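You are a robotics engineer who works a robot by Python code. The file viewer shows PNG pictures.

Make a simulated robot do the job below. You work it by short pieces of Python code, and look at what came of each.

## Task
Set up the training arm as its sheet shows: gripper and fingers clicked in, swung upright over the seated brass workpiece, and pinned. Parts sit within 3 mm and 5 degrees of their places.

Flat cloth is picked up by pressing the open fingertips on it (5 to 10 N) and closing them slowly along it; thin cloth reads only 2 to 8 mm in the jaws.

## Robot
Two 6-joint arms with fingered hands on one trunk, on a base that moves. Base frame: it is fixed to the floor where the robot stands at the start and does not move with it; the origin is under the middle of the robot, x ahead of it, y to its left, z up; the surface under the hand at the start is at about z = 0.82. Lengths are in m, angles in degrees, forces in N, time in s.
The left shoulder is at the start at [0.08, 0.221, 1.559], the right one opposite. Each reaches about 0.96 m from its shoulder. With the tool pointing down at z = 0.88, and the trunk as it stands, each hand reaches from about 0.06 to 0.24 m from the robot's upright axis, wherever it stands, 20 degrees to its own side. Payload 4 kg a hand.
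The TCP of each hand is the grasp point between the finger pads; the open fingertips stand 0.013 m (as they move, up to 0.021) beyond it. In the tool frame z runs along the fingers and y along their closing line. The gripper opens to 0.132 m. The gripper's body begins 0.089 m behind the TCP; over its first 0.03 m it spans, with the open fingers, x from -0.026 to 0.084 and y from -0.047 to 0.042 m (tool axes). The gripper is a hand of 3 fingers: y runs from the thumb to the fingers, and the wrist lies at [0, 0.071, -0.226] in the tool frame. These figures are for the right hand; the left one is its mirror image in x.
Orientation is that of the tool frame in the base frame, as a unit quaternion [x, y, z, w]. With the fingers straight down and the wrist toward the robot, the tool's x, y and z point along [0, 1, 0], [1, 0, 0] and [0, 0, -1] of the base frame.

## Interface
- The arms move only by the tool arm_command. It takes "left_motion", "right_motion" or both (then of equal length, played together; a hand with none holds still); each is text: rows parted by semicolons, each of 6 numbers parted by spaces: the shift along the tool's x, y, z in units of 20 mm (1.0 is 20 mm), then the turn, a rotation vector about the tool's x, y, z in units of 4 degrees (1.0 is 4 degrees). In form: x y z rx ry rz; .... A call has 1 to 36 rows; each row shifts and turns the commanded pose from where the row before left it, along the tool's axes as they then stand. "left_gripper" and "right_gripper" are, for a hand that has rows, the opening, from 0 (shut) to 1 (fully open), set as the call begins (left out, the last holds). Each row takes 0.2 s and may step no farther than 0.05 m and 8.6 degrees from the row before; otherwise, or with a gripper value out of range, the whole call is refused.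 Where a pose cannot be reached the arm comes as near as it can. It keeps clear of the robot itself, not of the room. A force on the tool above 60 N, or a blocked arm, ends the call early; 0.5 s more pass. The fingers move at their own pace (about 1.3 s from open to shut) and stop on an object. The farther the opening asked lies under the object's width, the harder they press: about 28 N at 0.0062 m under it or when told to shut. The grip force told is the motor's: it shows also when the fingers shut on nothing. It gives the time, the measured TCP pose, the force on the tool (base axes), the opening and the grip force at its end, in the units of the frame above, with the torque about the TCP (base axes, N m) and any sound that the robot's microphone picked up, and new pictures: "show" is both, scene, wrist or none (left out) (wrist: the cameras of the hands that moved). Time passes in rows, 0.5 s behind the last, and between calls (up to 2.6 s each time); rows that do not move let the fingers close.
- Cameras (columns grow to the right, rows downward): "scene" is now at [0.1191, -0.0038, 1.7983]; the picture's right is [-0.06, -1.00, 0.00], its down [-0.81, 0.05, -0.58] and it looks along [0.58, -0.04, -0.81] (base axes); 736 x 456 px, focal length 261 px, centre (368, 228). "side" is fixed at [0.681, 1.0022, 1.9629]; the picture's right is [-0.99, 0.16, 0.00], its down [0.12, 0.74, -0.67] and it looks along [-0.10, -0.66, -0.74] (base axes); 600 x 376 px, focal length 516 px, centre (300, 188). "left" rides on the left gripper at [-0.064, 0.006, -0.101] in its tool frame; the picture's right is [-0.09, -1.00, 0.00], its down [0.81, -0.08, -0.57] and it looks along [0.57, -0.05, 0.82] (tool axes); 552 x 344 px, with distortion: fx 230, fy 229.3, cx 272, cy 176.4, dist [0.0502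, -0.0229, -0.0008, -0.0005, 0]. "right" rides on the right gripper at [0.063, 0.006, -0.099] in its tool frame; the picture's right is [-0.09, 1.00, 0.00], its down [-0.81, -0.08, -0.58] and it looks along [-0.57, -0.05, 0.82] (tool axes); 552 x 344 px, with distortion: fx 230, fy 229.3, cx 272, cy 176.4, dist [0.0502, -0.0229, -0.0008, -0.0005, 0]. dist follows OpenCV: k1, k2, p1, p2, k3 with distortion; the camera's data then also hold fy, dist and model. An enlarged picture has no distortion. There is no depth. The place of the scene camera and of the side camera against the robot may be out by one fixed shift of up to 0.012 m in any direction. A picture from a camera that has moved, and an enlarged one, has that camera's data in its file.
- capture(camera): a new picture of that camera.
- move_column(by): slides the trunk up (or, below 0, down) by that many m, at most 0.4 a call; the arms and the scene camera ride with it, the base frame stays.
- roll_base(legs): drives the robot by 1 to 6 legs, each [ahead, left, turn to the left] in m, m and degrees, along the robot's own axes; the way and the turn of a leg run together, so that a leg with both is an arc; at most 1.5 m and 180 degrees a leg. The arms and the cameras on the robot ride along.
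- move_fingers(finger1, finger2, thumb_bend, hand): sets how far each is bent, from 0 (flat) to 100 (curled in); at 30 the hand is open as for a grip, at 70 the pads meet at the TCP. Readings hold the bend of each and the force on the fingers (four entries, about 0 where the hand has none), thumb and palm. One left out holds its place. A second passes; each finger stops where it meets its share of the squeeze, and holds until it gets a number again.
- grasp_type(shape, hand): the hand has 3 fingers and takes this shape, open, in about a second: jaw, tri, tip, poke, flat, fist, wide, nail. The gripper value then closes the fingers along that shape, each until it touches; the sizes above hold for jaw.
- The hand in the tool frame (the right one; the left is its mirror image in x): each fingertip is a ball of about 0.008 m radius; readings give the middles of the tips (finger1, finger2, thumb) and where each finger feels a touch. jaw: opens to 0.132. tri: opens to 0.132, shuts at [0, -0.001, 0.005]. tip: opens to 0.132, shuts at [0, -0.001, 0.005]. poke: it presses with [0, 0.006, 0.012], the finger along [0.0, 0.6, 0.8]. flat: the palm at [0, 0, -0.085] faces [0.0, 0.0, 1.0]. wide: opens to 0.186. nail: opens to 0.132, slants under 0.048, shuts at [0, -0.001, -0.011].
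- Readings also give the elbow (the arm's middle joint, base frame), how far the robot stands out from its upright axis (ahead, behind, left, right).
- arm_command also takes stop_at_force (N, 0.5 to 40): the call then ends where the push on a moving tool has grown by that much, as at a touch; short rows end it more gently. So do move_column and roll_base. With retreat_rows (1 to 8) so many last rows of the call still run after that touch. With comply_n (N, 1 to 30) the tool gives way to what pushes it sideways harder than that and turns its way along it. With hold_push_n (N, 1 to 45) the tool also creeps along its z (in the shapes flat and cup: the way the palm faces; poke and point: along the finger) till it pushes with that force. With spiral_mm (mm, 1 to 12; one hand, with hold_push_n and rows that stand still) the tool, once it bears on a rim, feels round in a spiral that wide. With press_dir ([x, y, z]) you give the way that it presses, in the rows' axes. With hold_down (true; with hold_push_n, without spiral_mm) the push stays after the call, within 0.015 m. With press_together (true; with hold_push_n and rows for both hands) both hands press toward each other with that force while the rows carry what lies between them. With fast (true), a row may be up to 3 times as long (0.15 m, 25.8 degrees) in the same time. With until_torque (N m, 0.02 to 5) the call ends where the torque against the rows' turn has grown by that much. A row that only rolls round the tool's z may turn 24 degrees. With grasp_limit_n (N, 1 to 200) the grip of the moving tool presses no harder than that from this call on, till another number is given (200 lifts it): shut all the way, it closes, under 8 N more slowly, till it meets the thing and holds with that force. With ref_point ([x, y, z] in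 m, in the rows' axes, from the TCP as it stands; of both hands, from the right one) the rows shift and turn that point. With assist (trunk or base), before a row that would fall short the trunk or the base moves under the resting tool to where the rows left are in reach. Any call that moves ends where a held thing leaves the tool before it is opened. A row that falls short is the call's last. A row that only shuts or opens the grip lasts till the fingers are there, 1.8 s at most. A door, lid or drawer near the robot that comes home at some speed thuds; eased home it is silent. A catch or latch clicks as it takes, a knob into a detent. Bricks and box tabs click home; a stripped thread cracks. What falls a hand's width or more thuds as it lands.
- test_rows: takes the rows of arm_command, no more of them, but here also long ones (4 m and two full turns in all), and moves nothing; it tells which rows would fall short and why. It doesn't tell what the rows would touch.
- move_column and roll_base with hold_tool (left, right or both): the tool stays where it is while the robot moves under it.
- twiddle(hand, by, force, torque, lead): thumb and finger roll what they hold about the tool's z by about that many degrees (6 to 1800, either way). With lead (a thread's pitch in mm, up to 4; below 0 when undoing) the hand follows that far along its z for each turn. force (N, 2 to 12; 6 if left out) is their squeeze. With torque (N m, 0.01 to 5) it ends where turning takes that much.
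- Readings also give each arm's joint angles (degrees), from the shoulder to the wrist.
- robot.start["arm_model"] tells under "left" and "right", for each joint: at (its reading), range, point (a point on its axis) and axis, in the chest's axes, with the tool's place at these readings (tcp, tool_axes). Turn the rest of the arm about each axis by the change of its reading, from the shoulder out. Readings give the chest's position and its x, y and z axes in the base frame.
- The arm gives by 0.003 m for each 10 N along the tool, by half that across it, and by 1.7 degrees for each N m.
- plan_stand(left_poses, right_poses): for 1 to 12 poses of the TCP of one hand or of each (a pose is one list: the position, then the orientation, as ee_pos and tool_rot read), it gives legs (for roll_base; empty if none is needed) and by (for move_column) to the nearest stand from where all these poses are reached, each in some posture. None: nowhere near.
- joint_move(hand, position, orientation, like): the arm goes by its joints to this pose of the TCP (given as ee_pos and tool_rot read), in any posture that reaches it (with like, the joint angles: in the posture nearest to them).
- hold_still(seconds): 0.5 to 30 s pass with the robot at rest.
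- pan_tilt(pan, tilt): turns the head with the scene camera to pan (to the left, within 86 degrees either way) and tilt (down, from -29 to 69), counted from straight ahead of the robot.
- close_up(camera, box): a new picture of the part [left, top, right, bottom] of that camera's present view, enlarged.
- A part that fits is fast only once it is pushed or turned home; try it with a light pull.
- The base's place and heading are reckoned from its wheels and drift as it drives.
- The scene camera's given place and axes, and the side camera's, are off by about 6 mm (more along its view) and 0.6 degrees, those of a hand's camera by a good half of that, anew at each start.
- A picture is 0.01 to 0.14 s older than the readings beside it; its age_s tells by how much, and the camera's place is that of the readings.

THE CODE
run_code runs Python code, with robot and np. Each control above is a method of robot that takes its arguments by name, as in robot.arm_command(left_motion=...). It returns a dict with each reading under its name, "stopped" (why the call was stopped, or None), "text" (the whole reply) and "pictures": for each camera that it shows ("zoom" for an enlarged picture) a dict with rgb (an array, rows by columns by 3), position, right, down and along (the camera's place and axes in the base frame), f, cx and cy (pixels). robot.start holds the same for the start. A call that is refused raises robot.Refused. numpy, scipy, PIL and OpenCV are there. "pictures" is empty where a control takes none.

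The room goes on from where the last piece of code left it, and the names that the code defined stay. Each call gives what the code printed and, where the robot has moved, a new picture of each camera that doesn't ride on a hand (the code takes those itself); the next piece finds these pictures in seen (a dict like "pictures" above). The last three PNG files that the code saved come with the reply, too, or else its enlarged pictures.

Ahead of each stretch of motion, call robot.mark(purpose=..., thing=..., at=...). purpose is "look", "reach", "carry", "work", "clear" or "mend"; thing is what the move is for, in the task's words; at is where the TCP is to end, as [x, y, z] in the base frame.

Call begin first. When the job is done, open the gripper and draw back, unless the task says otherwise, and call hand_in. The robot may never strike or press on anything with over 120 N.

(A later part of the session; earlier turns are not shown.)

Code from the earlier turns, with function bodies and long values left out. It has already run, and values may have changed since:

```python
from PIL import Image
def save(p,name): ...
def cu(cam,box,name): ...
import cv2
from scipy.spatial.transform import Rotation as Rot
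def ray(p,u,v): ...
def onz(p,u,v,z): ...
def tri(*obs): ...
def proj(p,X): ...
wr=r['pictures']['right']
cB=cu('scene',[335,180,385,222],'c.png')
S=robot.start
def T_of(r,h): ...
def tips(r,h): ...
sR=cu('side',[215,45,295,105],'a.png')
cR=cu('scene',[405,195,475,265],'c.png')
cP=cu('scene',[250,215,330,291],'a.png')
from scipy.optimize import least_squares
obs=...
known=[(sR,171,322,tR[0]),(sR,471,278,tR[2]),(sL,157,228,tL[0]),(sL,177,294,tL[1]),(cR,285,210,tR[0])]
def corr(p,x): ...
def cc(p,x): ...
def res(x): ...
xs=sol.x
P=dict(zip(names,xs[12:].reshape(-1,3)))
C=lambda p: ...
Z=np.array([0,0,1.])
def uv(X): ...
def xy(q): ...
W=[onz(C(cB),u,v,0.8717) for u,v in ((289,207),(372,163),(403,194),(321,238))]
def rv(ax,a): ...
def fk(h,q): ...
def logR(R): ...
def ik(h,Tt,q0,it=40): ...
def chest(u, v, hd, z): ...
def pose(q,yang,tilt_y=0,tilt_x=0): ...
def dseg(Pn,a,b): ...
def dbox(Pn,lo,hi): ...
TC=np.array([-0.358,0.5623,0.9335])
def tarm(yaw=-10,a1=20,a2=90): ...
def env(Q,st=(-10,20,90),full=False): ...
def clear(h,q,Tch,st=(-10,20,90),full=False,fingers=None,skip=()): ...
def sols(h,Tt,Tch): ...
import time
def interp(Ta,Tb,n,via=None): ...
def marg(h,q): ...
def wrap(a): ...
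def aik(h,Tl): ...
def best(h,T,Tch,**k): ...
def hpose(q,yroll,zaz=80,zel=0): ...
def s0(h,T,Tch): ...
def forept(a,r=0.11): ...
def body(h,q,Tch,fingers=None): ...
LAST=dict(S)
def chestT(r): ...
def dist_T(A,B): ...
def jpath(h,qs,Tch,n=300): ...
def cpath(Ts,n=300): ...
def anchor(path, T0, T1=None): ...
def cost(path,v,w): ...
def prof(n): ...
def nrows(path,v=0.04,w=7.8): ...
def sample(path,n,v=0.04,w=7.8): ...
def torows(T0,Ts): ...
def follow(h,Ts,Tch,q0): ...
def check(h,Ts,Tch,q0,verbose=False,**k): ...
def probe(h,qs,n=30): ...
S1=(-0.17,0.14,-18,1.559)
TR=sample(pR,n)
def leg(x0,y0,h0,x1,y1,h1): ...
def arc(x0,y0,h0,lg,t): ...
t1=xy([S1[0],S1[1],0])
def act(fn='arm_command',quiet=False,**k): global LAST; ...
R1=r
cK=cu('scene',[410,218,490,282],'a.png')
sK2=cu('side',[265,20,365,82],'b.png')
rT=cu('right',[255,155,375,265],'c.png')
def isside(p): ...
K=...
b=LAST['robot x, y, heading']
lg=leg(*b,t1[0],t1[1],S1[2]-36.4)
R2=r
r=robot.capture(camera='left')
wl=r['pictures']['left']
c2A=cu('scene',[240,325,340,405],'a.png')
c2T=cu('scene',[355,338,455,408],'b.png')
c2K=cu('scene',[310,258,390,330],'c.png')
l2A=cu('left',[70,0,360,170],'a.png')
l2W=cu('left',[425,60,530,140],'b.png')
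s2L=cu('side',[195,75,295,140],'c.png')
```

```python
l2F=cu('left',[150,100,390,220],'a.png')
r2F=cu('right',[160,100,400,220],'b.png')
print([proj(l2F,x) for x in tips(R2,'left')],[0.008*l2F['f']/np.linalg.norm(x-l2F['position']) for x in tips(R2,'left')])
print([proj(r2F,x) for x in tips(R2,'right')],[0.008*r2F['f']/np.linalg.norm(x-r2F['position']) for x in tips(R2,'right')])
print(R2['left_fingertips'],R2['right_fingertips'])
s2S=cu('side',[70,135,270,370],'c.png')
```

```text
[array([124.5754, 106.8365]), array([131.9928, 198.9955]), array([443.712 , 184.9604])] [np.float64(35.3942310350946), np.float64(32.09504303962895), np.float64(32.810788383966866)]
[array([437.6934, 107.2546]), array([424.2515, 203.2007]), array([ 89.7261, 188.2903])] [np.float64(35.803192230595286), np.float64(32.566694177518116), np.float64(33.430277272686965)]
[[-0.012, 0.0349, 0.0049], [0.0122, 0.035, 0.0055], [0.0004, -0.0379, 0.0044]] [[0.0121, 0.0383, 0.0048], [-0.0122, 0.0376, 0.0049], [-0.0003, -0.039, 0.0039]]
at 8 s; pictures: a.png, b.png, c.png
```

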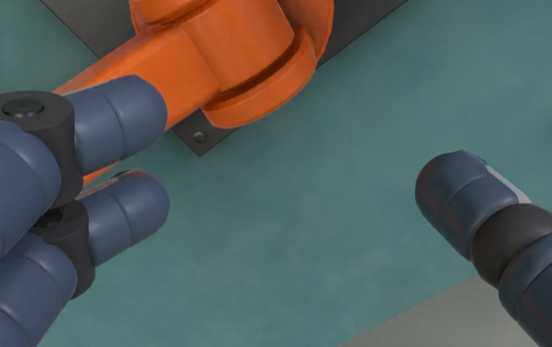

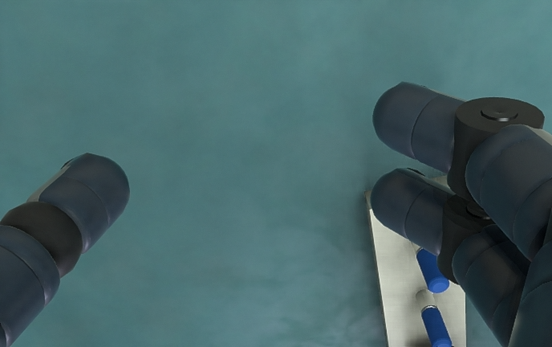

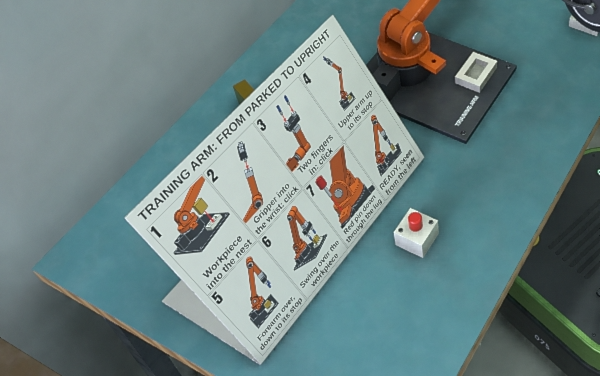

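```python
OB=[]  # (picture, camera, stand, u, v, name or (point in reckoned frame), sigma)
def ob(p,cam,st,d,s=1.0):
    for n,(u,v) in d.items(): OB.append((p,cam,st,u,v,n,s))
def obk(p,cam,st,uvs,Xs,s=2.5):
    for (u,v),X in zip(uvs,Xs): OB.append((p,cam,st,u,v,np.array(X),s))
for n,l in obs.items():
    for p,u,v in l: OB.append((p,'side' if isside(p) else 'scene',0,u,v,n,1.0))
for p,u,v,X in known: OB.append((p,'side' if isside(p) else 'scene',0,u,v,X,2.5))
ob(cK,'scene',0,dict(k1=(389,154),k2=(451,216),k3=(404,272),k4=(342,208),s1=(401,184),s2=(420,205),s3=(392,238),s4=(373,218),ecap=(150,393)))
ob(sK2,'side',0,dict(k1=(164,93),k2=(207,85),k3=(265,110),k4=(222,118),s1=(191,95),s2=(204,92),s3=(237,106),s4=(224,109)))
obk(sK2,'side',0,[(503,206),(521,230),(377,244)],tips(R1,'right')[[0,1,2]])
ob(rT,'right',0,dict(gh1=(212,299),gh2=(303,234),tr1=(139,205)))
ob(cB,'scene',0,dict(w0=(289,207),w3=(321,238)))
ob(c2A,'scene',1,dict(screwB=(518,314),lughole=(279,183.5),nest1=(345,240.5),nest2=(466.5,193),nest3=(485.5,283),nest4=(361,335),blockhole=(166,105)))
ob(c2T,'scene',1,dict(tr1=(136,250),tr2=(179,386),tr3=(589,197),tr4=(531,76),trs=(562.5,184),gh1=(200,287),gh2=(319.5,233),f1=(423,187),f2=(525,141.5)))
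ob(c2K,'scene',1,dict(k1=(346,68),k2=(423,67.5),k3=(436,141),k4=(357,142),s1=(374,81),s2=(399,81),s3=(406,125),s4=(381,125.5)))
ob(l2A,'left',1,dict(screwB=(46,11),lughole=(267,43),blockhole=(443,82),nest2=(144,104),nest3=(68,25)))
ob(l2W,'left',1,dict(w0=(381,113),w1=(346,260),w2=(258,282),w3=(284,140)),1.5)
obk(s2L,'side',1,[(352,283),(338,251),(190,299)],tips(R2,'left'))
obk(l2F,'left',1,[(131,112),(137,203),(451,187)],tips(R2,'left'))
obk(r2F,'right',1,[(410,119),(403,202),(95,190)],tips(R2,'right'))
CAMS=['scene','side','left','right'];NST=[2]
PLANES=[['screwA','screwB'],['nest1','nest2','nest3','nest4'],['tr1','tr2','tr3','tr4'],['gh1','gh2'],['f1','f2'],['w0','w1','w2','w3'],['pb1','pb2','pb3','pb4']]
P.update({n:K[i][0] for i,n in enumerate(['k1','k2','k3','k4','s1','s2','s3','s4'])});P['w0']=W[0];P['w3']=W[3]
CAL=dict(scene=xs[:6].copy(),side=xs[6:12].copy(),left=np.zeros(6),right=np.zeros(6));DR={0:np.zeros(3),1:np.zeros(3)}
PIV={0:np.zeros(3),1:np.r_[R2['robot x, y, heading'][:2],0]}
def driftT(st,d=None):  # reckoned -> world
    d=DR[st] if d is None else d;T=np.eye(4);T[:3,:3]=rv(Z,d[2]);T[:3,3]=PIV[st]-T[:3,:3]@PIV[st]+[d[0],d[1],0];return T
def cam_world(p,cam,st,cal=None,d=None):
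    x=CAL[cam] if cal is None else cal
    R0=np.array([p['right'],p['down'],p['along']]).T;a=np.linalg.norm(x[3:6])
    R=R0@(rv(x[3:6]/a,a) if a>1e-12 else np.eye(3));o=np.array(p['position'])+R0@x[:3]
    if cam!='side': D=driftT(st,d);R=D[:3,:3]@R;o=D[:3,:3]@o+D[:3,3]
    q=dict(p);q['position']=o;q['right'],q['down'],q['along']=R.T;return q
def ba(show=2.0):
    nm=sorted({o[5] for o in OB if isinstance(o[5],str)});sts=[s for s in DR if s];k0=24+3*len(sts)
    def unpack(x):
        cal={c:x[6*i:6*i+6] for i,c in enumerate(CAMS)};dr={s:x[24+3*i:27+3*i] for i,s in enumerate(sts)};dr[0]=np.zeros(3)
        return cal,dr,dict(zip(nm,x[k0:].reshape(-1,3)))
    def errs(x):
        cal,dr,Pn=unpack(x);cache={};e=[]
        for p,cam,st,u,v,n,s in OB:
            if id(p) not in cache: cache[id(p)]=cam_world(p,cam,st,cal[cam],dr[st])
            X=Pn[n] if isinstance(n,str) else (driftT(st,dr[st])@np.r_[n,1])[:3]
            e.append((proj(cache[id(p)],X)-[u,v])/s)
        return np.array(e)
    def f(x):
        cal,dr,Pn=unpack(x);r=list(errs(x).ravel())
        for c in CAMS:
            k=1 if c in('scene','side') else .55
            r+=list(cal[c][:3]/(np.array([.007,.007,.011])*k))+list(cal[c][3:]/np.radians(.5*k))
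        for g in PLANES: r+=[(Pn[a][2]-Pn[g[0]][2])/0.0004 for a in g[1:]]
        return np.array(r)
    x0=np.r_[np.concatenate([CAL[c] for c in CAMS]),np.concatenate([DR[s] for s in sts]),np.concatenate([P[n] for n in nm])]
    so=least_squares(f,x0,loss='soft_l1',x_scale=0.01,max_nfev=30);cal,dr,Pn=unpack(so.x)
    CAL.update(cal);DR.update(dr);P.update(Pn)
    for c in CAMS: print(c,CAL[c][:3],np.degrees(CAL[c][3:]))
    for s in sts: print('drift',s,DR[s][:2],np.degrees(DR[s][2]))
    e=errs(so.x);print('rms',np.sqrt((e**2).mean()),[(o[1],o[2],o[5] if isinstance(o[5],str) else 'tip',np.round(x*o[6],1)) for o,x in zip(OB,e) if np.abs(x).max()>show])
ba()
for n in ('w0','w1','w2','w3','nest1','nest2','nest3','nest4','lughole','blockhole','screwB','gh1','gh2','f1','f2','pin','k1','k2','k3','k4','pbb'): print(n,uv(P[n]))
```

```text
scene [-0.0053  0.003  -0.0014] [-0.3358 -0.2404 -0.0946]
side [-0.0005  0.006   0.0037] [-0.2947 -0.3392 -0.1775]
left [-0.0022 -0.0036  0.0032] [-1.3244  0.0657 -0.3217]
right [ 0.0014  0.0001 -0.0118] [0.038  0.3808 0.0404]
drift 1 [0.0009 0.0035] -1.0970295096670273
rms 0.6261391409548227 [('side', 0, 'tip', array([-0.7, -8.6])), ('side', 0, 'tip', array([-1.9, -5.8])), ('side', 1, 'tip', array([-0.2,  6.1])), ('side', 1, 'tip', array([1. , 5.6])), ('side', 1, 'tip', array([-1.9,  5.4])), ('left', 1, 'tip', array([6.1, 1.8]))]
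w0 [-0.5817  0.7468  0.8697]
w1 [-0.5662  0.788   0.8696]
w2 [-0.5443  0.7796  0.8697]
w3 [-0.5598  0.739   0.8697]
nest1 [-0.35    0.4622  0.8497]
nest2 [-0.2801  0.4618  0.8498]
nest3 [-0.2806  0.4127  0.8498]
nest4 [-0.3501  0.4126  0.8497]
lughole [-0.3698  0.493   0.8938]
blockhole [-0.428   0.5618  0.8799]
screwB [-0.2693  0.3947  0.8324]
gh1 [-0.0871  0.313   0.9016]
gh2 [-0.0271  0.3134  0.9015]
f1 [0.028  0.3141 0.8905]
f2 [0.0826 0.3142 0.8905]
pin [-0.6569  0.3611  0.8823]
k1 [-0.0854  0.575   1.1532]
k2 [-0.0527  0.5694  1.141 ]
k3 [-0.059   0.5347  1.1408]
k4 [-0.0915  0.5407  1.153 ]
pbb [-0.6326  0.3362  0.8213]
at 8 s; pictures: none, as the robot has not moved
```

```python
def rawray(p,u,v):
    Km=np.array([[p['f'],0,p['cx']],[0,p['fy'],p['cy']],[0,0,1]]);x,y=cv2.undistortPoints(np.array([[[u,v]]],float),Km,np.array(p['dist']))[0,0];return x,y
def rawproj(p,X):
    q=np.array(X)-p['position'];c=np.array([q@p['right'],q@p['down'],q@p['along']])
    Km=np.array([[p['f'],0,p['cx']],[0,p['fy'],p['cy']],[0,0,1]]);return cv2.projectPoints(c[None],np.zeros(3),np.zeros(3),Km,np.array(p['dist']))[0][0,0]
print({k:v for k,v in wl.items() if k!='rgb'});print({k:v for k,v in l2A.items() if k!='rgb'},l2A['rgb'].shape,wl['rgb'].shape)
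for (u,v),(a,b_) in (((212,19),(267,43)),((304,40),(443,82))):
    print(rawray(wl,u,v),((a-l2A['cx'])/l2A['f'],(b_-l2A['cy'])/l2A['f']))
print(rawray(wl,478.5,91),((284-l2W['cx'])/l2W['f'],(140-l2W['cy'])/l2W['f']))
def crop(p,box,s,name=None,grid=0):
    im=Image.fromarray(p['rgb']).crop(box);im=im.resize((im.width*s,im.height*s),Image.BICUBIC)
    if name: im.save(name)
    return im
crop(wl,(180,0,360,80),4,'a.png');crop(wl,(430,60,530,140),6,'b.png')
for o in OB:
    if not isinstance(o[5],str):
        p,cam,st,u,v,n,s=o;print(cam,st,(u,v),np.round(proj(cam_world(p,cam,st),(driftT(st)@np.r_[n,1])[:3])-[u,v],1))
```

```text
{'position': array([0.6715, 0.0358, 1.1599]), 'right': array([ 0.9625,  0.2713, -0.0054]), 'down': array([ 0.2254, -0.788 ,  0.5729]), 'along': array([ 0.1512, -0.5526, -0.8197]), 'f': 230.0, 'cx': 272.0, 'cy': 176.4, 'fy': 229.3, 'dist': array([ 0.0502, -0.0229, -0.0008, -0.0005,  0.    ]), 'model': 'radial', 'age_s': 0.024}
{'position': array([0.6715, 0.0358, 1.1599]), 'right': array([ 0.9625,  0.2713, -0.0054]), 'down': array([ 0.2254, -0.788 ,  0.5729]), 'along': array([ 0.1512, -0.5526, -0.8197]), 'f': 446.5, 'cx': 382.1, 'cy': 343.6, 'age_s': 0.024} (347, 552, 3) (344, 552, 3)
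(np.float64(-0.2552139234303202), np.float64(-0.6718158687746598)) (-0.25778275475923856, -0.6732362821948489)
(np.float64(0.13712433780189098), np.float64(-0.585232061111223)) (0.13639417693169087, -0.5858902575587907)
(np.float64(0.8752467121029203), np.float64(-0.3621907205122638)) (0.8809899428120685, -0.3572273713271544)
side 0 (171, 322) [-2.3 -1. ]
side 0 (471, 278) [-2.  -3.4]
side 0 (157, 228) [-0.7 -8.6]
side 0 (177, 294) [-1.9 -5.8]
scene 0 (285, 210) [-2.1 -1.1]
side 0 (503, 206) [ 1.9 -0.8]
side 0 (521, 230) [0.1 1.1]
side 0 (377, 244) [-1.3 -0.1]
side 1 (352, 283) [-0.2  6.1]
side 1 (338, 251) [1.  5.6]
side 1 (190, 299) [-1.9  5.4]
left 1 (131, 112) [-1.3 -4.4]
left 1 (137, 203) [-0.3 -2. ]
left 1 (451, 187) [6.1 1.8]
right 1 (410, 119) [ 0.6 -1.9]
right 1 (403, 202) [-2.2  1.6]
right 1 (95, 190) [0.1 0.2]
at 8 s; pictures: a.png, b.png
```

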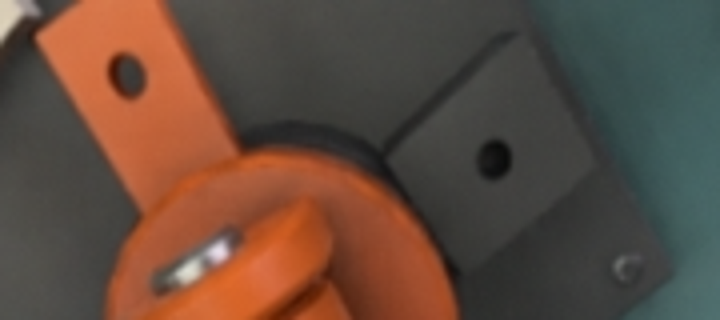

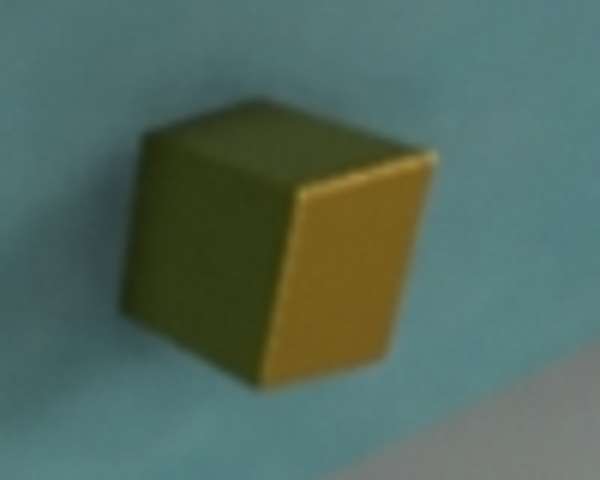

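```python
ST=[1]
def CW(p,cam,st=None): return cam_world(p,cam,ST[0] if st is None else st)
def toR(T): return np.linalg.inv(driftT(ST[0]))@T
def toW(T): return driftT(ST[0])@T
def now(h): return toW(T_of(LAST,h))
def chestW(): return toW(chestT(LAST))
print('sheet corner',[ (uv(x),e) for x,e in (tri((CW(s2S,'side'),333,14),(CW(cB,'scene',0),154,179)),tri((CW(s2S,'side'),423,158),(CW(cP,'scene',0),567,268)))])
def tarm(yaw=-10,a1=20,a2=70):
    d=np.array([np.cos(np.radians(yaw)),np.sin(np.radians(yaw)),0]);l=np.array([-d[1],d[0],0])
    E=TC+0.25*(d*np.cos(np.radians(a1))+Z*np.sin(np.radians(a1)));f=d*np.cos(np.radians(a2))+Z*np.sin(np.radians(a2))
    return d,l,E,f
STATE=dict(st=(-10,20,70),full=False)
def plan(h,way,v=0.04,w=7.8,verbose=False,fingers=0.05,n=None,path=None,**k):
    p=cpath([now(h)]+list(way)) if path is None else path
    Ts=sample(p,n or nrows(p,v,w),v,w)
    kk=dict(STATE);kk.update(k)
    check(h,Ts,chestW(),LAST[h+'_joint angles'],verbose,fingers=fingers,**kk)
    return Ts
def rows(h,Ts): return torows(now(h),Ts)
def test(h,Ts): print(robot.test_rows(**{h+'_motion':rows(h,Ts)})['text'].split('\n')[0])
def at(T): return [round(float(x),4) for x in toR(T)[:3,3]]
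print(uv(now('left')[:3,3]))
Ts=plan('left',[pose([-0.42,0.70,1.035],-35),pose([-0.53,0.758,0.975],-23),pose([-0.563,0.7634,0.915],-20.6)],verbose=True,fingers=0.056);test('left',Ts)
```

```text
sheet corner [(array([-0.5084,  0.5805,  1.0857]), [0.0003, 0.0003]), (array([-0.5178,  0.4328,  0.8228]), [0.0001, 0.0001])]
[-0.384   0.5712  1.0585]
[-0.3845  0.5871  1.0576] [  11.  -17.  129.  -31.  -86. -132.] 18 (0.075, 'fin', 'turret')
[-0.3878  0.6186  1.0544] [  12.  -12.  124.  -31.  -87. -131.] 23 (0.074, 'fin', 'turret')
[-0.3973  0.6566  1.0476] [  14.   -6.  117.  -32.  -86. -130.] 29 (0.077, 'cam', 'sheet')
[-0.4141  0.6914  1.038 ] [  16.   -1.  110.  -32.  -85. -129.] 30 (0.071, 'cam', 'sheet')
[-0.4399  0.719   1.0263] [  20.    3.  103.  -32.  -83. -128.] 32 (0.068, 'cam', 'sheet')
[-0.4721  0.7374  1.0121] [  24.    7.   97.  -32.  -80. -126.] 35 (0.068, 'cam', 'sheet')
[-0.5053  0.7504  0.9944] [  27.   10.   90.  -33.  -76. -124.] 39 (0.075, 'cam', 'sheet')
[-0.5348  0.7593  0.9694] [  31.   12.   82.  -33.  -72. -122.] 43 (0.076, 'palm', 'wall')
[-0.5512  0.7628  0.9424] [  32.   14.   76.  -34.  -67. -119.] 48 (0.065, 'fa', 'sheet')
[-0.5594  0.7635  0.9243] [  33.   15.   71.  -35.  -64. -117.] 51 (0.054, 'fa', 'sheet')
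[-0.563   0.7634  0.915 ] [  34.   16.   69.  -35.  -63. -117.] 52 (0.048, 'fa', 'sheet')
left 11 rows; joint margin 18.2 clear (0.048, 'fa', 'sheet')
every row is in reach
at 8 s; pictures: scene, side
```

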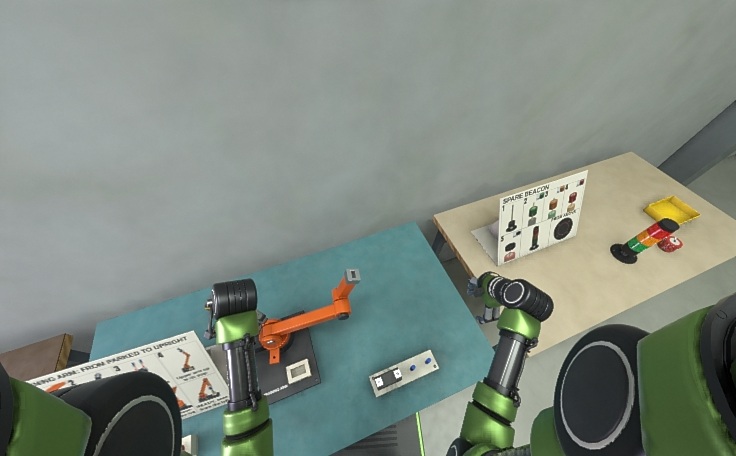

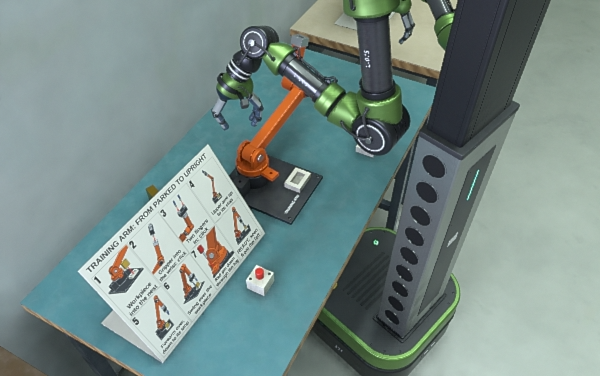

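```python
robot.mark(purpose='reach',thing='brass workpiece',at=at(pose([-0.563,0.7634,0.859],-20.6)))
r=act(left_motion=rows('left',Ts));R3=r
print(dist_T(now('left'),Ts[-1]))
l3=cu('left',[140,20,420,230],'a.png')
print([proj(CW(l3,'left'),P[n]) for n in ('w0','w1','w2','w3')],[proj(CW(l3,'left'),(toW(np.eye(4))@np.r_[x,1])[:3]) for x in tips(r,'left')])
```

```text
t 12.1 stopped: None
  left uv [-0.5706  0.7586  0.9149] F [-0.6, 0.9, -0.6] M [0.03, 0.04, 0.01] open 0.0562 grip 0.0 q [33.7, 14.6, 0.0, 71.0, -34.7, -63.7, -117.3]
  ["left joints allow a turn about the tool's z of: [40.0, -300.0]"]
(np.float64(0.0016243583908200898), np.float64(0.27817460891426926))
[array([314.3293, 125.617 ]), array([296.1393, 227.8785]), array([242.0149, 222.9126]), array([250.6053, 120.2035])] [array([161.9202, 193.8225]), array([166.2469, 258.9061]), array([393.9893, 249.6706])]
at 12 s; pictures: scene, side, a.png
```

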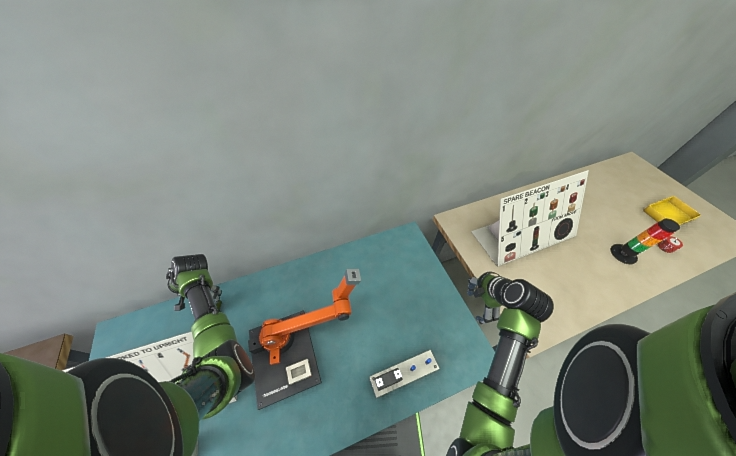

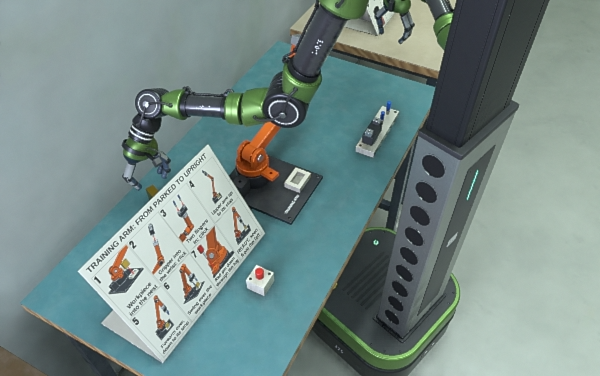

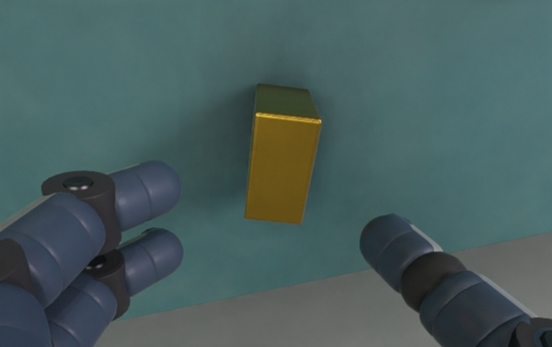

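```python
r=robot.capture(camera='left');print([k for k in r.keys()])
wl3=r['pictures']['left']
def camT(p):
    T=np.eye(4);T[:3,:3]=np.array([p['right'],p['down'],p['along']]).T;T[:3,3]=p['position'];return T
for p,rr in ((wl3,R3),(l3,R3),(l2F,R2),(R1['pictures']['left'],R1)):
    D=np.linalg.inv(T_of(rr,'left'))@camT(p);print(D[:3,3],Rot.from_matrix(D[:3,:3]).as_rotvec(degrees=True))
for p,rr in ((wr,S),(rT,R1),(r2F,R2),(R1['pictures']['right'],R1)):
    D=np.linalg.inv(T_of(rr,'right'))@camT(p);print(D[:3,3],Rot.from_matrix(D[:3,:3]).as_rotvec(degrees=True))
print(R3['left_ee_pos'],r.get('left_ee_pos'),R3['left_fingertips'])
s3L=cu('side',[105,130,195,210],'a.png')
print([proj(CW(s3L,'side'),(toW(np.eye(4))@np.r_[x,1])[:3]) for x in tips(R3,'left')],[proj(CW(s3L,'side'),P[n]) for n in ('w1','w2')])
c3A=cu('scene',[240,300,345,412],'b.png')
```

```text
['stopped', 'text', 'taken', 'pictures']
[-0.0653  0.0082 -0.1005] [-26.5371  29.0989 -91.9975]
[-0.0653  0.0082 -0.1005] [-26.5371  29.0989 -91.9975]
[-0.0625  0.006  -0.1012] [-26.6748  29.0457 -92.1858]
[-0.063   0.0058 -0.1022] [-26.6781  29.0564 -92.0066]
[ 0.0618  0.0062 -0.0986] [-26.6432 -29.1499  91.998 ]
[ 0.0621  0.0047 -0.099 ] [-26.3513 -29.2082  92.0814]
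[ 0.0619  0.0055 -0.0989] [-26.4671 -29.2126  92.0114]
[ 0.0621  0.0047 -0.099 ] [-26.3513 -29.2082  92.0814]
[0.9492, 0.0091, 0.9149] None [[-0.012, 0.0349, 0.0049], [0.0122, 0.035, 0.0055], [0.0004, -0.0379, 0.0044]]
[array([362.4247, 220.7857]), array([341.0155, 199.1091]), array([241.8978, 270.5465])] [array([279.465 , 275.5851]), array([313.7786, 256.2144])]
at 12 s; pictures: a.png, b.png
```

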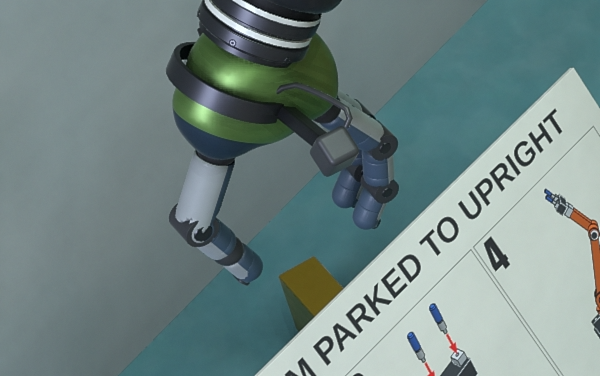

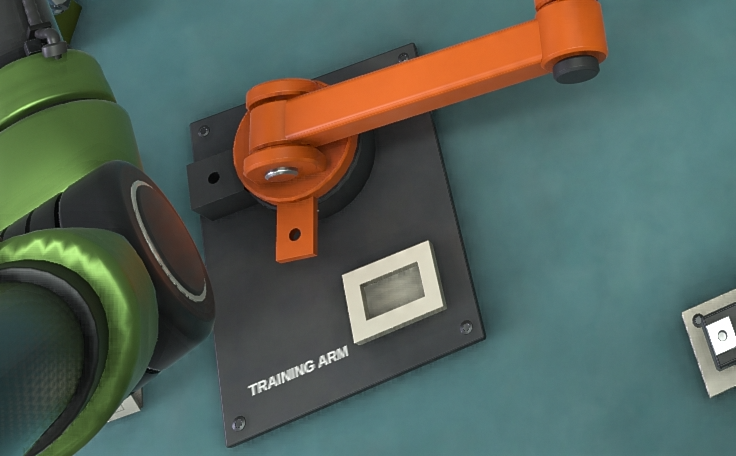

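```python
MT={}
for h,t,w in (('left',[-0.0638,0.0063,-0.1011],[-26.63,29.07,-92.06]),('right',[0.0625,0.0057,-0.0989],[-26.5,-29.17,92.04])):
    T=np.eye(4);T[:3,3]=t;T[:3,:3]=Rot.from_rotvec(w,degrees=True).as_matrix();MT[h]=T
def tcp_cam(p,h): return camT(p)@np.linalg.inv(MT[h])
def dd(A,B):
    D=np.linalg.inv(A)@B;return np.round(D[:3,3]*1000,1),np.round(Rot.from_matrix(D[:3,:3]).as_rotvec(degrees=True),2)
rel=np.linalg.inv(T_of(R2,'left'))@toR(Ts[-1])
print('cam-derived',dd(tcp_cam(l2F,'left')@rel,tcp_cam(l3,'left')),'readings',dd(T_of(R2,'left')@rel,T_of(R3,'left')))
rel=np.linalg.inv(T_of(S,'right'))@TR[-1]
print('cam-derived',dd(tcp_cam(wr,'right')@rel,tcp_cam(rT,'right')),'readings',dd(T_of(S,'right')@rel,T_of(R1,'right')))
print(dd(np.linalg.inv(chestT(R1))@tcp_cam(rT,'right'),np.linalg.inv(chestT(R2))@tcp_cam(r2F,'right')),dd(np.linalg.inv(chestT(R1))@tcp_cam(R1['pictures']['left'],'left'),np.linalg.inv(chestT(R2))@tcp_cam(l2F,'left')))
for rr,p in ((R1,R1['pictures']['left']),(R2,l2F),(R3,l3)): print('fk',dd(chestT(rr)@fk('left',rr['left_joint angles'])[0],tcp_cam(p,'left')),dd(chestT(rr)@fk('left',rr['left_joint angles'])[0],T_of(rr,'left')))
```

```text
cam-derived (array([-0.8,  1.9,  0.4]), array([-0.04, -0.16,  0.04])) readings (array([1.6, 0.3, 0.1]), array([-0.21, -0.15, -0.11]))
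cam-derived (array([-0.7,  1. , -0.1]), array([ 0.1 ,  0.07, -0.1 ])) readings (array([0.7, 1.7, 0.4]), array([ 0.07,  0.09, -0.22]))
(array([-2. ,  1.9, -0.3]), array([0.01, 0.05, 0.01])) (array([-1.5, -0. ,  0.3]), array([-0.08, -0.02, -0.02]))
fk (array([ 3.7, -1.5,  3.1]), array([-0.04, -0.16, -0.02])) (array([ 2.8, -1.1,  4.2]), array([-0.02, -0.19, -0.08]))
fk (array([ 2.2, -2.1,  3.2]), array([ 0.02, -0.18, -0.04])) (array([ 1. , -1.8,  3.3]), array([ 0.09, -0.19,  0.07]))
fk (array([3.1, 0.3, 2.8]), array([ 0.11, -0.36, -0.01])) (array([ 4.7, -1.6,  2.2]), array([ 0.02, -0.32, -0.06]))
at 12 s; pictures: none, as the robot has not moved
```

```python
def ev(x):
    T=np.eye(4);a=np.linalg.norm(x[3:6]);T[:3,3]=x[:3]
    if a>1e-12: T[:3,:3]=rv(x[3:6]/a,a)
    return T
def withT(p,T,fs=0):
    q=dict(p);q['position']=T[:3,3];q['right'],q['down'],q['along']=T[:3,:3].T;q['f']=p['f']*(1+fs);return q
def key(p,cam): return (cam,)+tuple(np.round(p['position'],4))
SH={}   # per-shot pose nuisance
FS={c:0. for c in CAMS}
def tool_cam(p,h,cal=None,fs=None): return withT(p,MT[h]@ev(CAL[h] if cal is None else cal),FS[h] if fs is None else fs)
def cam_world(p,cam,st,cal=None,d=None,sh=None,fs=None):
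    cal=CAL[cam] if cal is None else cal;fs=FS[cam] if fs is None else fs
    if cam=='side': return withT(p,camT(p)@ev(cal),fs)
    sh=SH.get(key(p,cam),np.zeros(6)) if sh is None else sh
    return withT(p,driftT(st,d)@camT(p)@ev(sh)@ev(cal),fs)
OB2=[o for o in OB if isinstance(o[5],str)]
TIP=[]  # (picture, hand, u, v, tool-frame point)
EXT=[]  # (picture, cam, stand, u, v, tool point, hand, hand picture)
for p,h,rr,us in ((l2F,'left',R2,[(131,112),(137,203),(451,187)]),(r2F,'right',R2,[(410,119),(403,202),(95,190)]),(l3,'left',R3,[(155,187),(159,252),(386,239)])):
    for (u,v),X in zip(us,rr[h+'_fingertips']): TIP.append((p,h,u,v,np.array(X)))
for p,cam,st,h,hp,rr,us in ((sR,'side',0,'right',wr,S,{0:(171,322),2:(471,278)}),(cR,'scene',0,'right',wr,S,{0:(285,210)}),(sK2,'side',0,'right',rT,R1,{0:(521,230),1:(503,206),2:(377,244)}),
    (s2L,'side',1,'left',l2F,R2,{0:(352,283),1:(338,251),2:(190,299)}),(s3L,'side',1,'left',l3,R3,{0:(366,217),1:(345,197),2:(249,268)})):
    for i,(u,v) in us.items(): EXT.append((p,cam,st,u,v,np.array(rr[h+'_fingertips'][i]),h,hp))
print([proj(C(sK2),x) for x in tips(R1,'right')])
EXT=[e for e in EXT if e[0] is not sK2]
for i,(u,v) in {0:(503,206),1:(521,230),2:(377,244)}.items(): EXT.append((sK2,'side',0,u,v,np.array(R1['right_fingertips'][i]),'right',rT))
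OB=OB2
ob(l3,'left',1,dict(w0=(322,118),w1=(302,224),w2=(244,218),w3=(255,112)),1.5)
ob(c3A,'scene',1,dict(screwA=(238.5,424),screwB=(466,327),lughole=(294.5,234.5),blockhole=(213,178),nest1=(342,275),nest2=(429.5,240),nest3=(443,305),nest4=(353.5,342)))
from scipy.sparse import lil_matrix
def ba(show=2.5,nfev=25):
    nm=sorted({o[5] for o in OB});sts=[s for s in DR if s]
    ks=sorted({key(o[0],o[1]) for o in OB if o[1]!='side'}|{key(e[7],e[6]) for e in EXT}|{key(e[0],e[1]) for e in EXT if e[1]!='side'})
    i_f=24;i_d=28;i_s=i_d+3*len(sts);i_p=i_s+6*len(ks)
    def unpack(x):
        cal={c:x[6*i:6*i+6] for i,c in enumerate(CAMS)};fs=dict(zip(CAMS,x[24:28]));dr={s:x[i_d+3*i:i_d+3+3*i] for i,s in enumerate(sts)};dr[0]=np.zeros(3)
        return cal,fs,dr,dict(zip(ks,x[i_s:i_p].reshape(-1,6))),dict(zip(nm,x[i_p:].reshape(-1,3)))
    def errs(x):
        cal,fs,dr,sh,Pn=unpack(x);cache={};e=[]
        def cw(p,cam,st):
            if id(p) not in cache: cache[id(p)]=cam_world(p,cam,st,cal[cam],dr[st],sh.get(key(p,cam)),fs[cam])
            return cache[id(p)]
        for p,cam,st,u,v,n,s in OB: e.append((proj(cw(p,cam,st),Pn[n])-[u,v])/s)
        for p,h,u,v,X in TIP: e.append((proj(tool_cam(p,h,cal[h],fs[h]),X)-[u,v])/2.0)
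        for p,cam,st,u,v,X,h,hp in EXT:
            Tt=driftT(st,dr[st])@camT(hp)@ev(sh[key(hp,h)])@np.linalg.inv(MT[h]);e.append((proj(cw(p,cam,st),Tt[:3,:3]@X+Tt[:3,3])-[u,v])/2.0)
        return np.array(e)
    def f(x):
        cal,fs,dr,sh,Pn=unpack(x);r=list(errs(x).ravel())
        for c in CAMS:
            k=1 if c in('scene','side') else .55
            r+=list(cal[c][:3]/(np.array([.007,.007,.011])*k))+list(cal[c][3:]/np.radians(.5*k))+[fs[c]/0.01]
        for k in ks: r+=list(sh[k][:3]/0.0011)+list(sh[k][3:]/np.radians(0.08))
        for g in PLANES: r+=[(Pn[a][2]-Pn[g[0]][2])/0.0004 for a in g[1:]]
        return np.array(r)
    x0=np.r_[np.concatenate([CAL[c] for c in CAMS]),[FS[c] for c in CAMS],np.concatenate([DR[s] for s in sts]),np.concatenate([SH.get(k,np.zeros(6)) for k in ks]),np.concatenate([P[n] for n in nm])]
    so=least_squares(f,x0,loss='soft_l1',f_scale=2,x_scale=0.01,max_nfev=nfev);cal,fs,dr,sh,Pn=unpack(so.x)
    CAL.update(cal);DR.update(dr);P.update(Pn);FS.update(fs);SH.update(sh)
    for c in CAMS: print(c,CAL[c][:3],np.degrees(CAL[c][3:]),round(FS[c],4))
    for s in sts: print('drift',s,DR[s][:2],np.degrees(DR[s][2]))
    e=errs(so.x);lab=[(o[1],o[2],o[5]) for o in OB]+[(t[1],'tip') for t in TIP]+[(t[1],t[6],'ext') for t in EXT]
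    print('rms',np.sqrt((e**2).mean()),'cost',so.cost,[(l,np.round(x,1)) for l,x in zip(lab,e) if np.abs(x).max()>show])
    print('shots',[(k[0],np.round(SH[k][:3]*1000,1)) for k in ks])
t0=time.time();ba();print(time.time()-t0)
for n in ('w0','w1','w2','w3','nest1','nest2','nest3','nest4','lughole','blockhole','screwB','gh1','gh2','f1','f2','pin','k1','pbb'): print(n,uv(P[n]))
def tool_world(p,h,st=None): return driftT(ST[0] if st is None else st)@camT(p)@ev(SH.get(key(p,h),np.zeros(6)))@np.linalg.inv(MT[h])
Ti=np.linalg.inv(tool_world(l3,'left'));Wt=np.array([(Ti@np.r_[P[n],1])[:3] for n in ('w0','w1','w2','w3')]);print(Wt,Wt.mean(0))
```

```text
[array([507.2664, 206.7767]), array([523.4688, 232.7503]), array([377.8612, 245.6878])]
scene [-0.0027  0.0029 -0.0041] [-0.3346 -0.4496 -0.0037] -0.0008
side [ 0.0011  0.0085 -0.0021] [-0.2301 -0.4312 -0.1047] 0.0
left [-0.0023 -0.0002  0.0016] [-0.1423  0.4405 -0.1476] 0.002
right [ 0.0017  0.0006 -0.0109] [0.0276 0.1259 0.0559] -0.0027
drift 1 [0.0018 0.0015] -1.1057484637477166
rms 0.44002460137134697 cost 35.59246318768606 []
shots [('left', array([-0.7,  0.3,  0.3])), ('left', array([0.5, 0.8, 0.7])), ('right', array([ 0.8,  0.2, -0.7])), ('right', array([-0.4, -0.4,  0.1])), ('scene', array([ 0. , -0.5,  0.2])), ('scene', array([ 0.1, -0.4,  0.5])), ('scene', array([-0.1,  0.3, -0.5])), ('scene', array([-0.1,  0.7, -0.2]))]
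10.327412366867065
w0 [-0.5847  0.7476  0.8713]
w1 [-0.5689  0.7888  0.8712]
w2 [-0.5467  0.7801  0.8713]
w3 [-0.5624  0.7395  0.8714]
nest1 [-0.352   0.4622  0.8504]
nest2 [-0.2817  0.4619  0.8504]
nest3 [-0.2822  0.4126  0.8505]
nest4 [-0.3521  0.4126  0.8504]
lughole [-0.3715  0.4931  0.8949]
blockhole [-0.43    0.5621  0.881 ]
screwB [-0.2711  0.3945  0.8331]
gh1 [-0.0879  0.3127  0.902 ]
gh2 [-0.0278  0.3132  0.9019]
f1 [0.0273 0.3138 0.891 ]
f2 [0.082 0.314 0.891]
pin [-0.66    0.3606  0.8836]
k1 [-0.0853  0.5753  1.1541]
pbb [-0.6357  0.3357  0.8225]
[[-0.0257 -0.0168  0.0429]
 [ 0.0185 -0.0164  0.0429]
 [ 0.0181  0.0074  0.0428]
 [-0.0254  0.007   0.0429]] [-0.0036 -0.0047  0.0429]
at 12 s; pictures: none, as the robot has not moved
```

```python
def relT(t=(0,0,0),w=(0,0,0)):
    T=np.eye(4);T[:3,3]=t;T[:3,:3]=Rot.from_rotvec(w,degrees=True).as_matrix();return T
I4=np.eye(4)
def relrows(way,v=0.03,w=7.5,n=None,hold=0):
    p=cpath([I4]+list(way),120);Ts=sample(p,n or nrows(p,v,w),v,w);return torows(I4,Ts+[Ts[-1]]*hold)
Z0='0 0 0 0 0 0'
def still(n): return '; '.join([Z0]*n)
r=act(left_motion=relrows([relT((-0.0036,-0.0040,0.025),(0,0,0.5)),relT((-0.0036,-0.0040,0.054),(0,0,0.5))],v=0.018))
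r=act(left_motion=still(1),left_gripper=0.0);R4=r
print(r['left_fingertips'],r['left_finger forces'])
l4=cu('left',[140,60,420,270],'a.png')
```

```text
t 13.5 stopped: None
  left uv [-0.5761  0.7556  0.8612] F [-0.3, -0.7, 0.1] M [-0.01, -0.03, -0.02] open 0.0562 grip 0.1 q [34.5, 17.6, 0.0, 57.3, -38.1, -54.5, -111.2]
  ["left joints allow a turn about the tool's z of: [40.0, -60.0]"]
t 15.4 stopped: None
  left uv [-0.5764  0.7556  0.8597] F [-0.5, -0.3, 0.4] M [-0.01, 0.03, 0.0] open 0.0216 grip 28.7 q [34.5, 17.6, 0.0, 57.2, -38.1, -54.5, -111.2]
  ["left joints allow a turn about the tool's z of: [40.0, -60.0]"]
[[-0.0115, 0.0193, 0.0054], [0.0115, 0.0195, 0.0052], [0.0, -0.0169, 0.0029]] [11.2, 11.2, 0.0, 0.0, 21.6, 0.0]
at 15 s; pictures: scene, side, a.png
```

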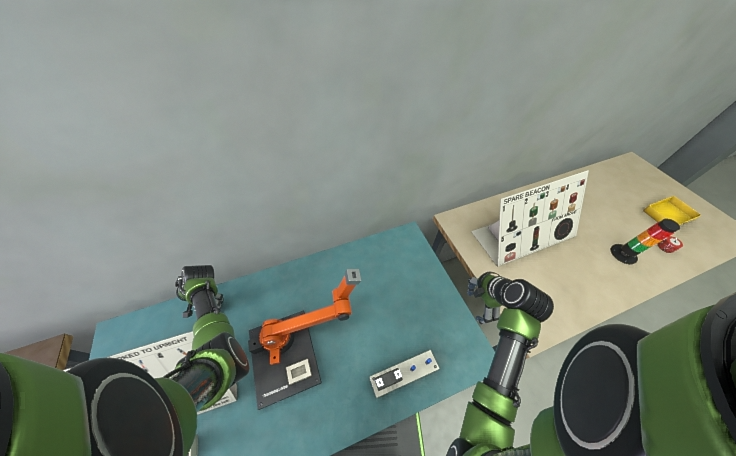

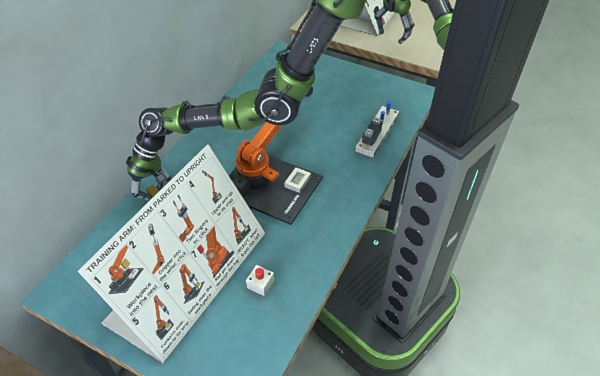

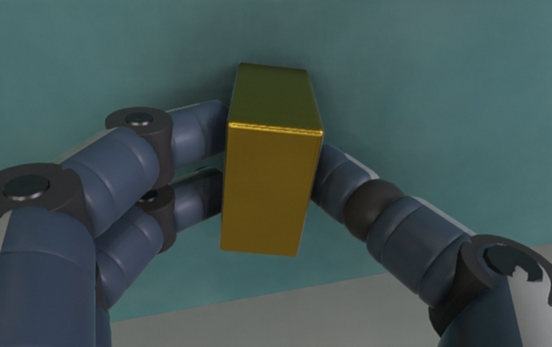

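```python
q=uv(now('left')[:3,3])
way=[pose([q[0]+0.002,q[1],0.915],-21),pose([-0.52,0.755,0.975],-26),pose([-0.42,0.715,1.025],-42),pose([-0.33,0.57,1.05],-66),pose([-0.313,0.452,1.0],-86),pose([-0.317,0.4378,0.95],-90),pose([-0.317,0.4378,0.915],-90)]
Ts=plan('left',way,verbose=True,fingers=0.024);test('left',Ts)
```

```text
[-0.5667  0.7639  0.8752] [  34.   17.   60.  -37.  -57. -113.] 58 (0.03, 'fa', 'sheet')
[-0.5654  0.7639  0.9061] [  34.   15.   68.  -35.  -62. -117.] 53 (0.042, 'fa', 'sheet')
[-0.5531  0.7621  0.9419] [  33.   13.   77.  -34.  -67. -121.] 48 (0.062, 'fa', 'sheet')
[-0.5266  0.7567  0.9695] [  30.   11.   85.  -32.  -72. -124.] 43 (0.078, 'palm', 'wall')
[-0.4955  0.7494  0.9912] [  27.    8.   92.  -31.  -75. -127.] 40 (0.075, 'cam', 'sheet')
[-0.4616  0.7407  1.0077] [  23.    6.   98.  -31.  -77. -130.] 38 (0.074, 'cam', 'sheet')
[-0.4293  0.7245  1.0211] [  19.    2.  104.  -29.  -79. -133.] 36 (0.075, 'cam', 'sheet')
[-0.406   0.6954  1.0308] [  16.   -2.  111.  -28.  -80. -137.] 35 (0.072, 'cam', 'sheet')
[-0.385   0.6638  1.0385] [  13.   -7.  117.  -27.  -80. -139.] 30 (0.076, 'cam', 'sheet')
[-0.3648  0.6314  1.0445] [  10.  -13.  123.  -26.  -80. -141.] 24 (0.07, 'fin', 'turret')
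[-0.3453  0.5981  1.0487] [   5.  -18.  128.  -25.  -79. -141.] 19 (0.066, 'fin', 'turret')
[-0.3272  0.564   1.0498] [   0.  -23.  132.  -25.  -78. -142.] 15 (0.059, 'fin', 'upper')
[-0.3168  0.5275  1.0427] [  -4.  -30.  135.  -25.  -73. -141.] 12 (0.057, 'fin', 'upper')
[-0.3125  0.4916  1.0291] [  -8.  -37.  136.  -25.  -68. -140.] 11 (0.053, 'fin', 'upper')
[-0.3122  0.4592  1.0083] [ -13.  -42.  135.  -25.  -61. -138.] 12 (0.059, 'fin', 'upper')
[-0.3157  0.4416  0.9746] [ -13.  -45.  130.  -25.  -52. -139.] 17 (0.063, 'fin', 'turret')
[-0.317   0.4378  0.944 ] [ -13.  -45.  125.  -26.  -47. -137.] 21 (0.053, 'fin', 'upper')
[-0.317   0.4378  0.9247] [ -13.  -44.  121.  -27.  -45. -136.] 22 (0.047, 'fin', 'turret')
[-0.317   0.4378  0.915 ] [ -13.  -43.  119.  -28.  -44. -135.] 23 (0.044, 'fin', 'turret')
left 19 rows; joint margin 10.9 clear (0.03, 'fa', 'sheet')
every row is in reach
at 15 s; pictures: scene, side
```

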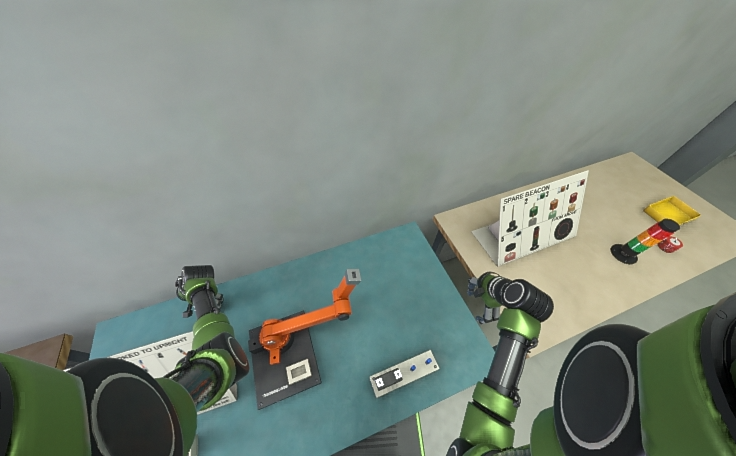

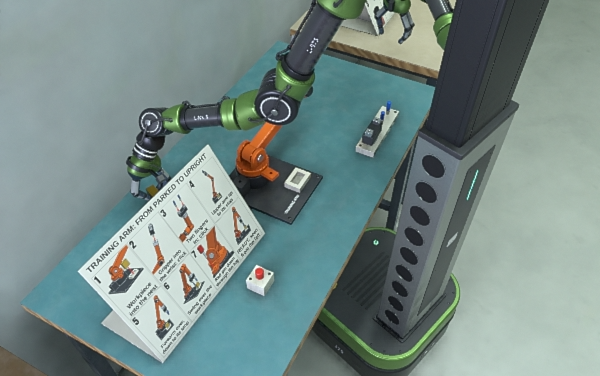

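```python
robot.mark(purpose='carry',thing='brass workpiece into the nest',at=at(pose([-0.317,0.4378,0.873],-90)))
r=act(left_motion=rows('left',Ts));R5=r
print(r['left_fingertips'],r['left_finger forces'])
l5=cu('left',[140,20,420,230],'a.png')
s5=cu('side',[255,130,345,205],'b.png')
print([proj(CW(l5,'left'),P[n]) for n in ('nest1','nest2','nest3','nest4')])
```

```text
t 20.4 stopped: None
  left uv [-0.3194  0.4337  0.9136] F [-0.4, -0.6, -5.4] M [0.01, 0.01, -0.01] open 0.0215 grip 27.9 q [-15.5, -43.7, 0.0, 118.8, -30.4, -43.9, -130.8]
  ["left joints allow a turn about the tool's z of: [0.0, -100.0]"]
[[-0.0115, 0.0193, 0.0054], [0.0115, 0.0195, 0.0052], [0.0, -0.0169, 0.0029]] [13.3, 13.1, 0.0, 0.0, 26.2, 0.0]
[array([341.5808,  76.4295]), array([309.9545, 231.037 ]), array([209.2212, 222.1699]), array([212.842 ,  62.0637])]
at 20 s; pictures: scene, side, a.png, b.png
```

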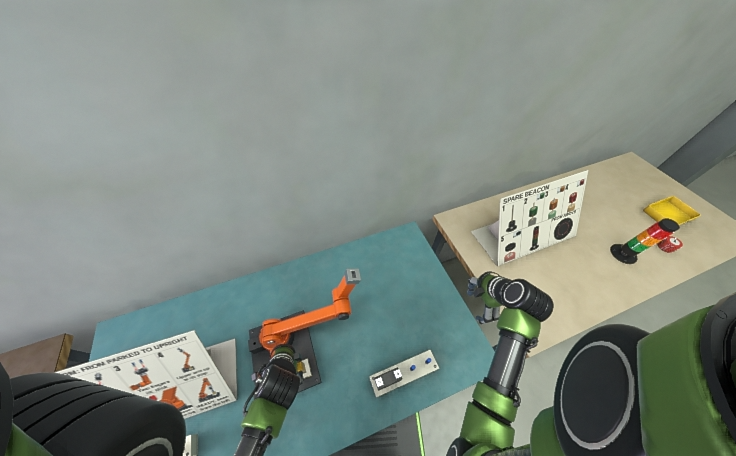

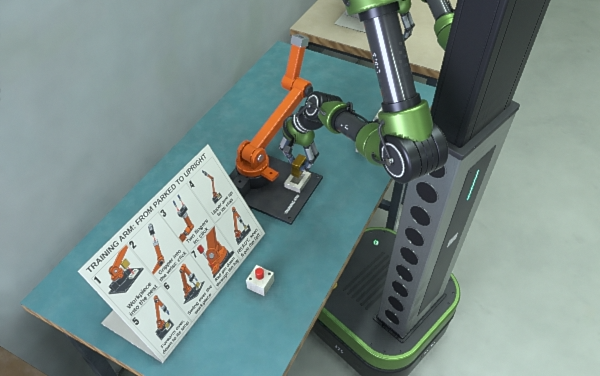

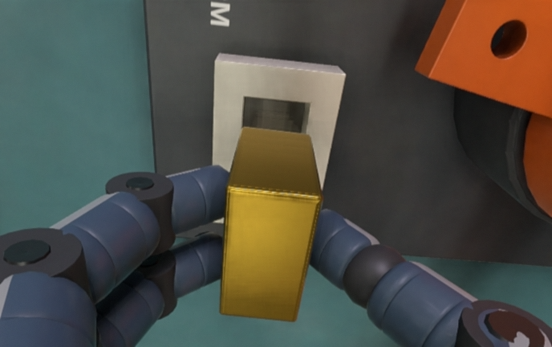

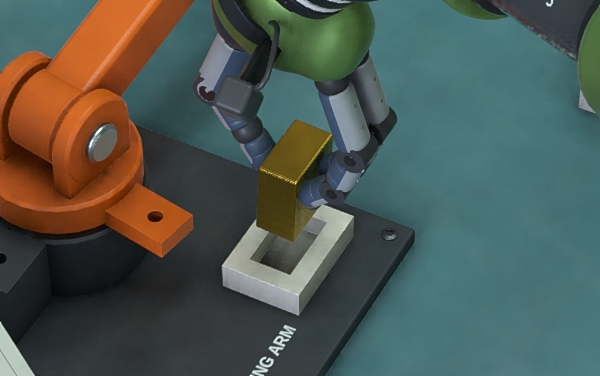

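```python
l5a=cu('left',[225,35,345,125],'a.png')
l5b=cu('left',[215,115,345,225],'b.png')
s5a=cu('side',[275,140,325,200],'c.png')
```

```text
at 20 s; pictures: a.png, b.png, c.png
```

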